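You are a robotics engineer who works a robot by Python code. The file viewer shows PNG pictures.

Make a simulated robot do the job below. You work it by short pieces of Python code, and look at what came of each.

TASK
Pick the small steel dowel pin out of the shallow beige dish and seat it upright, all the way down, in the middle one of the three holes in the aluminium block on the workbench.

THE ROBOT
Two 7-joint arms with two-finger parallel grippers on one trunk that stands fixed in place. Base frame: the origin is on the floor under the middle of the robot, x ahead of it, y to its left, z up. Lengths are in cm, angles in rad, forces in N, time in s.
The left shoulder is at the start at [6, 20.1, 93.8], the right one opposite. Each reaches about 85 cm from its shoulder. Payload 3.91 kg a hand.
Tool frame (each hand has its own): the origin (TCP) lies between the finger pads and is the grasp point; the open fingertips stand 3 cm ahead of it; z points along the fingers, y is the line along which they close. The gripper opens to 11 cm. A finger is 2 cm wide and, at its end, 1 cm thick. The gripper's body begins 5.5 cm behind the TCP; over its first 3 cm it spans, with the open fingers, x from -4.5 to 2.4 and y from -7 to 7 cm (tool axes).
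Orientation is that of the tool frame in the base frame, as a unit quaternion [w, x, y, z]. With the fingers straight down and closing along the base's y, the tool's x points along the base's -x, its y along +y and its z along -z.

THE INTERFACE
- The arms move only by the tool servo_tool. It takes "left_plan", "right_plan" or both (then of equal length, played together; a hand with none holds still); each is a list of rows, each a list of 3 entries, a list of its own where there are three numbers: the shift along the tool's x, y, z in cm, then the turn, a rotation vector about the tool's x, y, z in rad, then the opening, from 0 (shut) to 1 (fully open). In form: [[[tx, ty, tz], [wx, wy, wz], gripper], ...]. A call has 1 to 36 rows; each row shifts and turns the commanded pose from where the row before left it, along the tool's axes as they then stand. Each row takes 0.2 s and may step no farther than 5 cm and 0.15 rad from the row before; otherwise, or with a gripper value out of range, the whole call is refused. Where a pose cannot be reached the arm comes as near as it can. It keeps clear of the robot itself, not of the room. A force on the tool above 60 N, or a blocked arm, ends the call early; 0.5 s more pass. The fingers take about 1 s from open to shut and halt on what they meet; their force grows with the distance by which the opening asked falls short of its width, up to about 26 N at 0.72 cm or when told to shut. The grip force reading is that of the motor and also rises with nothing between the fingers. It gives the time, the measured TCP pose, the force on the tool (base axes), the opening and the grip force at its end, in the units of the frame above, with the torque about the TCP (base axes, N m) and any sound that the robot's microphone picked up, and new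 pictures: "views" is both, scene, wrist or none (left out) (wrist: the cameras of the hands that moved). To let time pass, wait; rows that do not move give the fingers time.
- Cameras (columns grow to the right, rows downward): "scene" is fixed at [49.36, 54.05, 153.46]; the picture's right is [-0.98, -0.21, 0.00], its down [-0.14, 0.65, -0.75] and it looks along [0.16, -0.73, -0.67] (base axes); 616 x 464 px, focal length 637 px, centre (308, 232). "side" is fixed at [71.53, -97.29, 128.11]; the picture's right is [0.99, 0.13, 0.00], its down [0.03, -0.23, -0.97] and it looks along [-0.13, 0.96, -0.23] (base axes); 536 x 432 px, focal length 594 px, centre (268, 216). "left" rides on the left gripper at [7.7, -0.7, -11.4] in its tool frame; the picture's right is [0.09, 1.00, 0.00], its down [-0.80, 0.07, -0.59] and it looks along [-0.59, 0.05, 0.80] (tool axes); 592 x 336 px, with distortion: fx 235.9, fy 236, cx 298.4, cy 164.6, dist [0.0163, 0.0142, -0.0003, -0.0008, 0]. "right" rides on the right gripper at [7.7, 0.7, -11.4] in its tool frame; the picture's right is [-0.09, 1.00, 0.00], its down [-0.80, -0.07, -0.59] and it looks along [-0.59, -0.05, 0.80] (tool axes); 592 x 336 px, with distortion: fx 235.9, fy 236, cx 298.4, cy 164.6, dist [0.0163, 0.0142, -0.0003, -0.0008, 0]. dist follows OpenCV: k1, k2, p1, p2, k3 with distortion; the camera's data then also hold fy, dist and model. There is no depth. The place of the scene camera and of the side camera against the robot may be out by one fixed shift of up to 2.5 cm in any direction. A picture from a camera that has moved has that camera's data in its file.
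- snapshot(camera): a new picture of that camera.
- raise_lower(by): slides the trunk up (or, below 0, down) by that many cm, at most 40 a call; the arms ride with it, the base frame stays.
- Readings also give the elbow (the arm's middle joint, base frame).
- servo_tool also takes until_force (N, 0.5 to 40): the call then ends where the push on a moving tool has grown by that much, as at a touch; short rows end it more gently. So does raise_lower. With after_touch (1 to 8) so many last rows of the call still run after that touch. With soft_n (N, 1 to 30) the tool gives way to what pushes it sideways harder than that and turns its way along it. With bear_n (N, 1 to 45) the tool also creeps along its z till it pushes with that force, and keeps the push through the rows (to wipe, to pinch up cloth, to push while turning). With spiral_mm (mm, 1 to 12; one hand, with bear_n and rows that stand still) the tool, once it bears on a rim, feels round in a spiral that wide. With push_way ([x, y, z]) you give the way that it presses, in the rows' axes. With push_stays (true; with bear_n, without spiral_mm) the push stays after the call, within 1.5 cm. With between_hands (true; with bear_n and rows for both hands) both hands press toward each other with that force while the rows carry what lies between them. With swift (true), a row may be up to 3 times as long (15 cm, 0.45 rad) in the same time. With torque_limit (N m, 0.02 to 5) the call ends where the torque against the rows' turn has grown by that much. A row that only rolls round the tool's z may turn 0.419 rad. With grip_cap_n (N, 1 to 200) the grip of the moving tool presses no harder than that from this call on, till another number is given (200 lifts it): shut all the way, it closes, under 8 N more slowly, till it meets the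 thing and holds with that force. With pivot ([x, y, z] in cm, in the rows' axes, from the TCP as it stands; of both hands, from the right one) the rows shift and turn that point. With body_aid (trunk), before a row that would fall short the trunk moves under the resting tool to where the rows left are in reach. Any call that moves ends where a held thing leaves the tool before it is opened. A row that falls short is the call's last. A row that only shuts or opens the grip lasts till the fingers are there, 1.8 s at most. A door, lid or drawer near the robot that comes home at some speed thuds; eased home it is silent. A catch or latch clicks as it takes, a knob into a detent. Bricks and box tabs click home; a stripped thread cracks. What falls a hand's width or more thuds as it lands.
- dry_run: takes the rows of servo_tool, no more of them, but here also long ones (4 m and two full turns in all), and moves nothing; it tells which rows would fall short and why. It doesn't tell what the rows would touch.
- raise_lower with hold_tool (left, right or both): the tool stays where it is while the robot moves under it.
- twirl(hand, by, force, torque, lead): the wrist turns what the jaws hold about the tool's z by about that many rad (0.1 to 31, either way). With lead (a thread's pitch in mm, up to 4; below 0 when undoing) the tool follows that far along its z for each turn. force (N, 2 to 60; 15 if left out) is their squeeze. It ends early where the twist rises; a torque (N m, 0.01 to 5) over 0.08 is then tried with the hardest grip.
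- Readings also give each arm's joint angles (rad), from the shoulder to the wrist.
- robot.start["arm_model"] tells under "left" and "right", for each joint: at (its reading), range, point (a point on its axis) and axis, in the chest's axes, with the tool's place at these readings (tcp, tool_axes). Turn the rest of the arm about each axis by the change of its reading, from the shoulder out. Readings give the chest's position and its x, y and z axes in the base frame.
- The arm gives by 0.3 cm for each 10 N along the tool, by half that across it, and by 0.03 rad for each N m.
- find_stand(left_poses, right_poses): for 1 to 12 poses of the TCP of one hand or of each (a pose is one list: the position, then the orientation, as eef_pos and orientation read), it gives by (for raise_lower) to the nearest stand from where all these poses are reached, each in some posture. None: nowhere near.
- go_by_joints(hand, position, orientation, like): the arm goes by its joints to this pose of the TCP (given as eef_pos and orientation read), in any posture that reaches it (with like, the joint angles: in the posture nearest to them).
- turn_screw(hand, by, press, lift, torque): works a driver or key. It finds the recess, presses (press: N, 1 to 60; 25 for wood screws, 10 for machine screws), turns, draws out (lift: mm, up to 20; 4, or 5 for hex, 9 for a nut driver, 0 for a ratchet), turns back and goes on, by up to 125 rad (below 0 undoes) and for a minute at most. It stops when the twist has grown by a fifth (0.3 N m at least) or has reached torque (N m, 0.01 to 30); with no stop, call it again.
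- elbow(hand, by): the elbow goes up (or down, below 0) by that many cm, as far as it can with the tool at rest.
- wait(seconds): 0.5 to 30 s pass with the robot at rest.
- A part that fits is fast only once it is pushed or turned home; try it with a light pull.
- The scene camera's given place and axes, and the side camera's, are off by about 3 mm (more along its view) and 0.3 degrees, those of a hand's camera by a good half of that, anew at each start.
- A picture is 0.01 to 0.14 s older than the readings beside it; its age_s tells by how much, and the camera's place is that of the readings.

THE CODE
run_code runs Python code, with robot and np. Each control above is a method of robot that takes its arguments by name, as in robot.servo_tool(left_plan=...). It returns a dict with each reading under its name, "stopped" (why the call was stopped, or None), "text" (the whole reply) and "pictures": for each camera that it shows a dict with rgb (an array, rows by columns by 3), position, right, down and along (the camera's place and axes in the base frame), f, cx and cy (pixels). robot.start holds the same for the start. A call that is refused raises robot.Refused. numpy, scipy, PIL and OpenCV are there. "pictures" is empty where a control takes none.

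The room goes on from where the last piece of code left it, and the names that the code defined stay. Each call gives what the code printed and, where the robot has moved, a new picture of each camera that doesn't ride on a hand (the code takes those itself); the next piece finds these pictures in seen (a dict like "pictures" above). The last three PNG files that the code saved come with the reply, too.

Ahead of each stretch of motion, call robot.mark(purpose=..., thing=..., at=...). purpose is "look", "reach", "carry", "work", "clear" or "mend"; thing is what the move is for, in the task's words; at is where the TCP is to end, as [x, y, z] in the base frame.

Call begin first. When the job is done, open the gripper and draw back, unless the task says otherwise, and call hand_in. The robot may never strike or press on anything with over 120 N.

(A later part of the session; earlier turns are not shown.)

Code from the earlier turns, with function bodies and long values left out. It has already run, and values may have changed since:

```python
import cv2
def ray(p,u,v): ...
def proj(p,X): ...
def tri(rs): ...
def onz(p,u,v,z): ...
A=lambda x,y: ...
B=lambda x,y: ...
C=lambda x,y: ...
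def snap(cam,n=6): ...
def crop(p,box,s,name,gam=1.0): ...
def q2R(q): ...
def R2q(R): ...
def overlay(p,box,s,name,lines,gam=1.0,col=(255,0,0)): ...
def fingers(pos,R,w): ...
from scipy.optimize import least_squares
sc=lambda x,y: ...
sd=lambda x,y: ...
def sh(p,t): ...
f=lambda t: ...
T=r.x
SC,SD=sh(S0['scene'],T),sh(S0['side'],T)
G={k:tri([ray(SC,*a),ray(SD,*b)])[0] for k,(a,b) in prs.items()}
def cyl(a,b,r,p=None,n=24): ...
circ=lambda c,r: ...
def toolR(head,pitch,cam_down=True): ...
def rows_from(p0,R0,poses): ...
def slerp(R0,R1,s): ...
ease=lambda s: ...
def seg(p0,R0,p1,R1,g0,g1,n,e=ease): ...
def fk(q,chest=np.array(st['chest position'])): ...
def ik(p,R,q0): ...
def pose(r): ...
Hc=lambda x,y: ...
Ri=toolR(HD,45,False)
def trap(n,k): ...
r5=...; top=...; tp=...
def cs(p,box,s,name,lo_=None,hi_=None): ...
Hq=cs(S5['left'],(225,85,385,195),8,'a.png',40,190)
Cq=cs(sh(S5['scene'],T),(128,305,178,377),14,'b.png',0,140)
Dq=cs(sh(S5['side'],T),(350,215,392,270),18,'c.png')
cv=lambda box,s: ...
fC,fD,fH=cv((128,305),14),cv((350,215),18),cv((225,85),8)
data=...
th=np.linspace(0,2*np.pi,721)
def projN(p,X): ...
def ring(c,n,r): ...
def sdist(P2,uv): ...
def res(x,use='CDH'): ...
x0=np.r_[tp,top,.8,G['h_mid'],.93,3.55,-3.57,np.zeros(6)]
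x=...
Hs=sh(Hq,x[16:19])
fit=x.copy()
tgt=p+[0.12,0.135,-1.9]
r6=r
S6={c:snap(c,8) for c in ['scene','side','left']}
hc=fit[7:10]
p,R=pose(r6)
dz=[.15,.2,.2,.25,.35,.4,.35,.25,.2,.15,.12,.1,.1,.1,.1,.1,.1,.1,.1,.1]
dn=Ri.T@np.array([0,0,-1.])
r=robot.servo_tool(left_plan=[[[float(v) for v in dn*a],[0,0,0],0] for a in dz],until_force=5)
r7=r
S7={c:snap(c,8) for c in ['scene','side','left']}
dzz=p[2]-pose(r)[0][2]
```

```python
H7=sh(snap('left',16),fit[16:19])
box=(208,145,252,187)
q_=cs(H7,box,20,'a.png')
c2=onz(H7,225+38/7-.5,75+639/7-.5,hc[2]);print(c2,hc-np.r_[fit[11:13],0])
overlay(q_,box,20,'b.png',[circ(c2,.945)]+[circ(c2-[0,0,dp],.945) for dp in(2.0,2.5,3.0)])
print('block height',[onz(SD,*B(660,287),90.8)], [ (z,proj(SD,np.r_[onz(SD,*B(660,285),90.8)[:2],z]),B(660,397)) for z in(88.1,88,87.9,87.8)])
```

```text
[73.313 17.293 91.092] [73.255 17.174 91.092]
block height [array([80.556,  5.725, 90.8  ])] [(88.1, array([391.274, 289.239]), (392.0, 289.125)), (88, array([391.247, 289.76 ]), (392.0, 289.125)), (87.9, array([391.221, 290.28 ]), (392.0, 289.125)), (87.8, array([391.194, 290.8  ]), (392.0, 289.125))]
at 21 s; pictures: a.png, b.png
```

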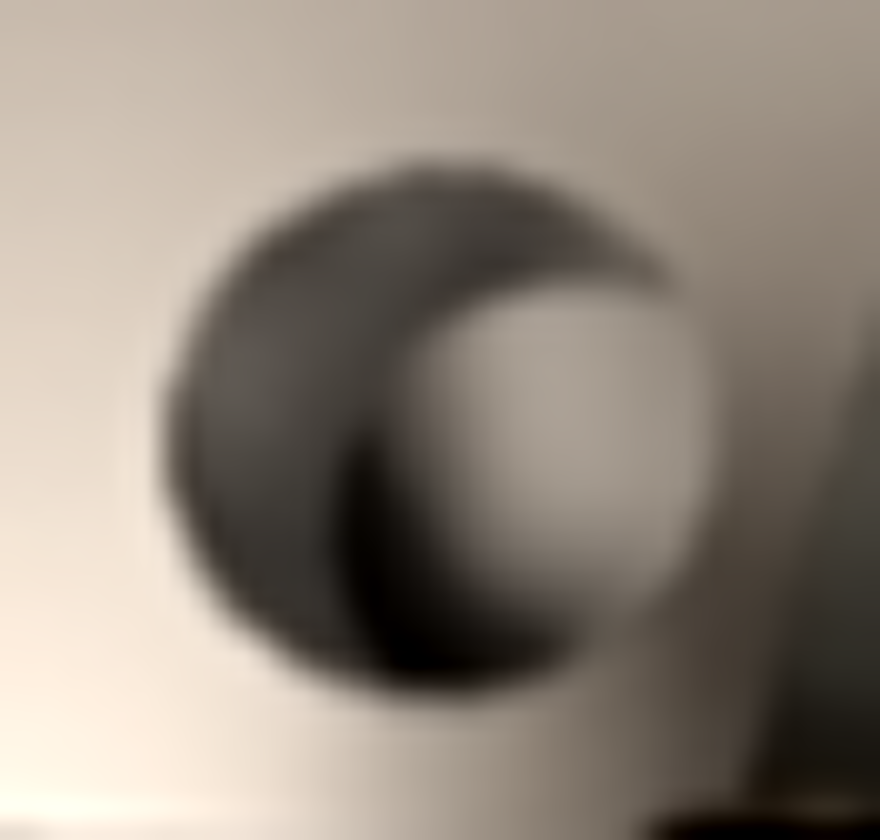

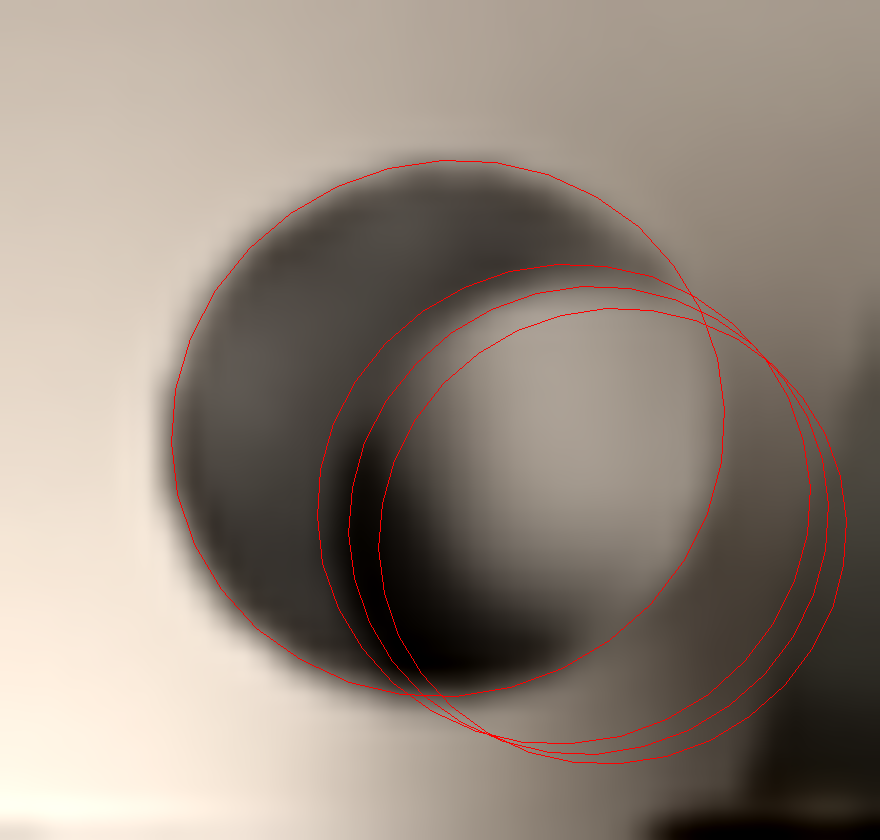

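```python
p,R=pose(r7)
out=p-10*R[:,2]+[0,0,4]
robot.mark(purpose="clear",thing="steel dowel pin",at=[float(v) for v in out])
rows=[[[0,0,0],[0,0,0],.4]]+rows_from(p,R,seg(p,R,out,R,.4,1,9))
r=robot.servo_tool(left_plan=rows);print(r['text']);r8=r
S8={c:snap(c,8) for c in ['scene','side','left']}
for c,box,sc_,nm,off in(('left',(225,20,385,130),7,'a.png',fit[16:19]),('scene',(128,325,188,390),14,'b.png',T),('side',(345,230,400,280),18,'c.png',T+fit[13:16])):
    pc=sh(S8[c],off)
    overlay(pc,box,sc_,nm,[circ(hc,.945)]+cyl(hc,hc+[0,0,5.87-2.4],.79,pc),0.7)
```

```text
clock: 24.0
left_eef_pos: [67.92, 11.36, 105.11]
left_orientation: [-0.051, 0.915, 0.119, 0.381]
left_contact_force: [0.2, -0.1, -0.6]
left_wrist_torque: [0.01, 0.01, -0.01]
left_gripper_width: 11.01
left_grip_force: 0.0
left_joint angles: [-0.37, 0.682, 0.075, 1.093, -0.983, 0.979, -2.197]
left_elbow: [26.03, 22.24, 120.85]
right_eef_pos: [43.03, -11.28, 117.82]
right_orientation: [0.0, -0.001, 1.0, 0.0]
right_contact_force: [0.3, 0.4, 0.8]
right_wrist_torque: [0.03, -0.01, -0.01]
right_gripper_width: 11.02
right_grip_force: 0.0
right_joint angles: [-0.559, 0.415, 0.019, 0.897, -0.33, 2.005, 0.464]
right_elbow: [17.54, -24.0, 125.48]
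left joints allow a turn about the tool's z of: [0.873, -6.109]
trunk travel left (down, up): [-38.2, 20.8]
chest position: [0.25, -0.04, 93.77]
chest axes: [[1.0, 0.0, -0.0021], [0.0, 1.0, 0.0001], [0.0021, -0.0001, 1.0]]
at 24 s; pictures: scene, side, a.png, b.png, c.png
```

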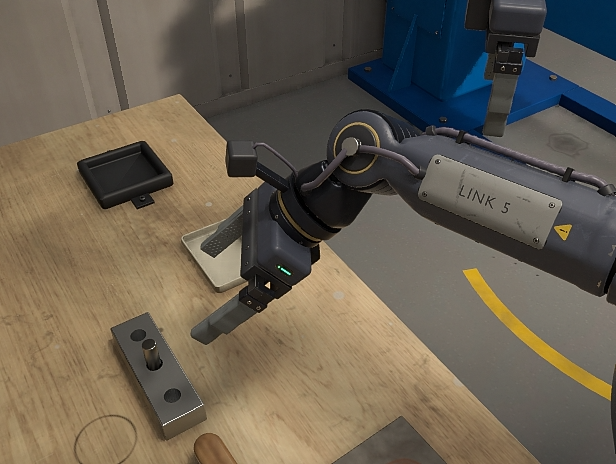

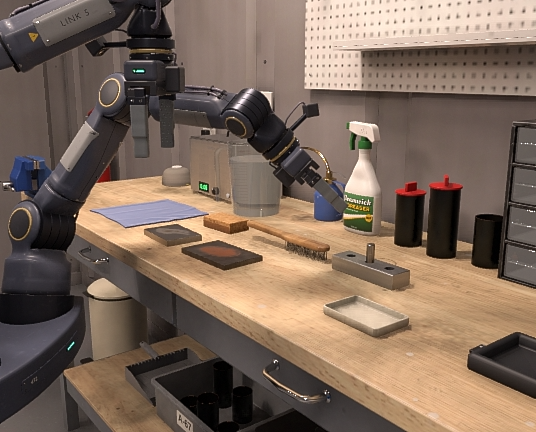

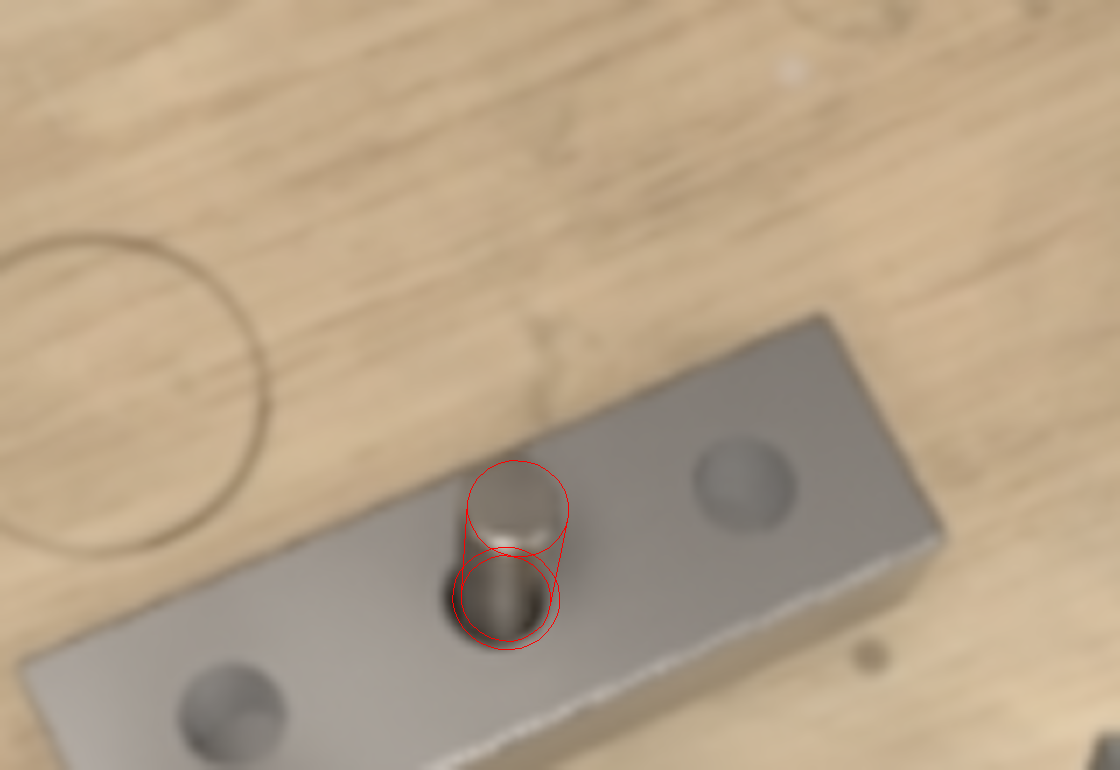

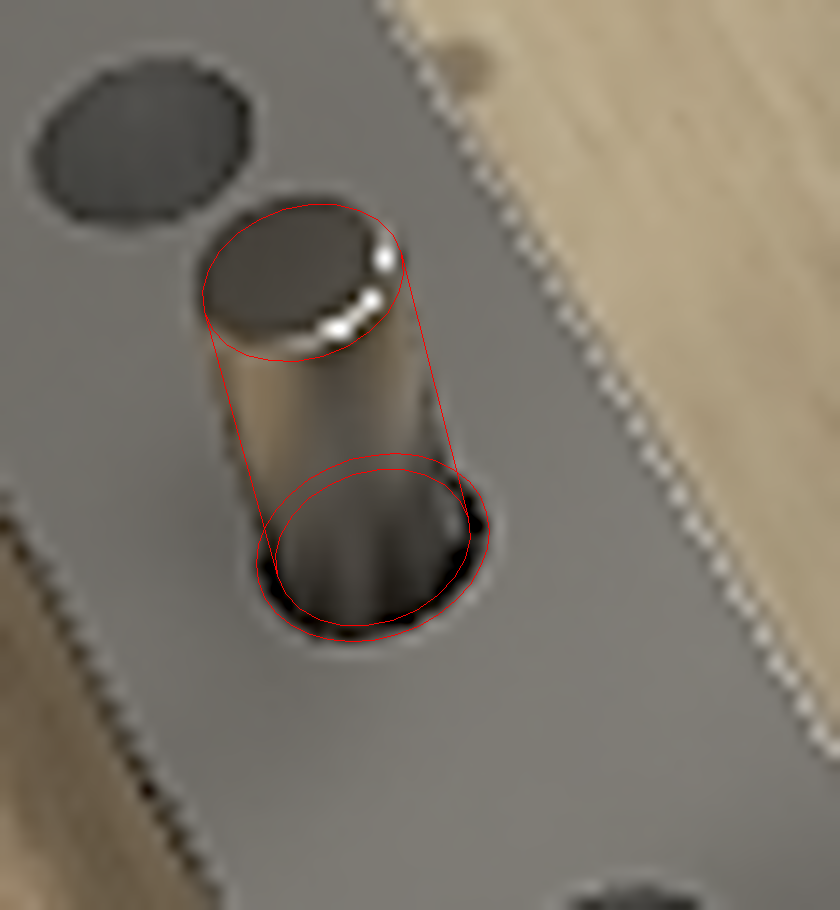

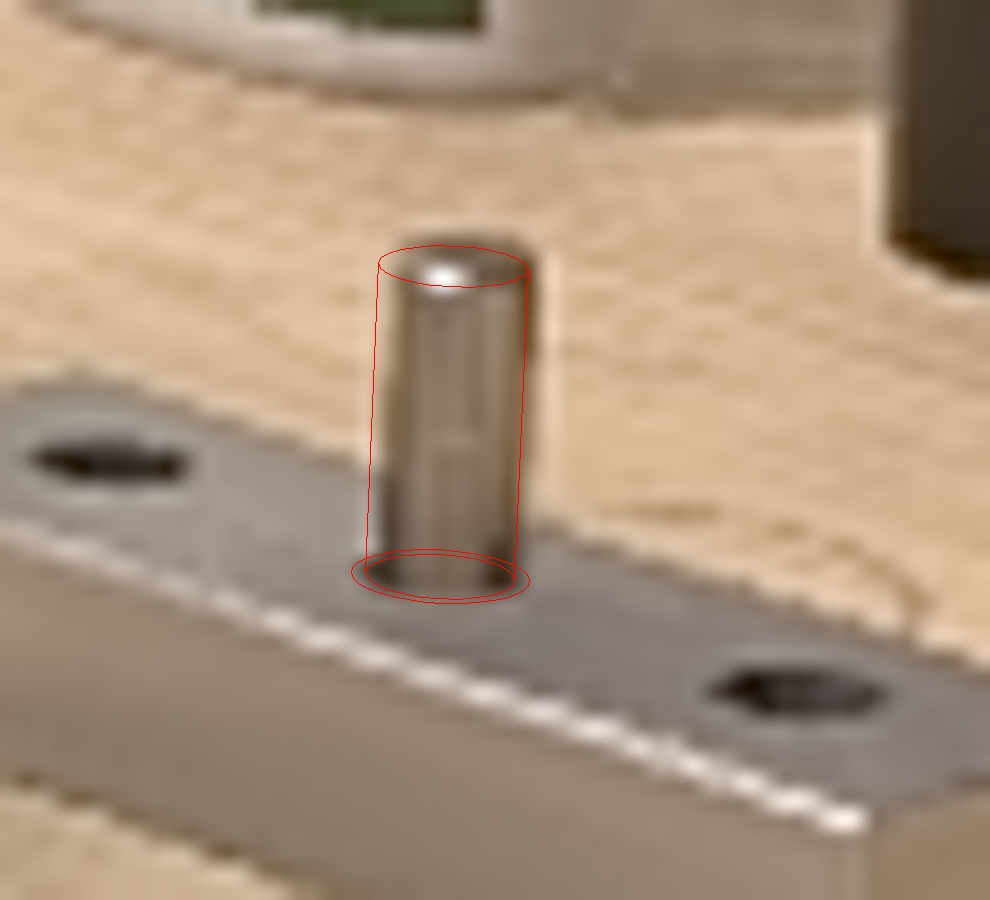

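Request:
hand_in()

```text
Handed in.
```

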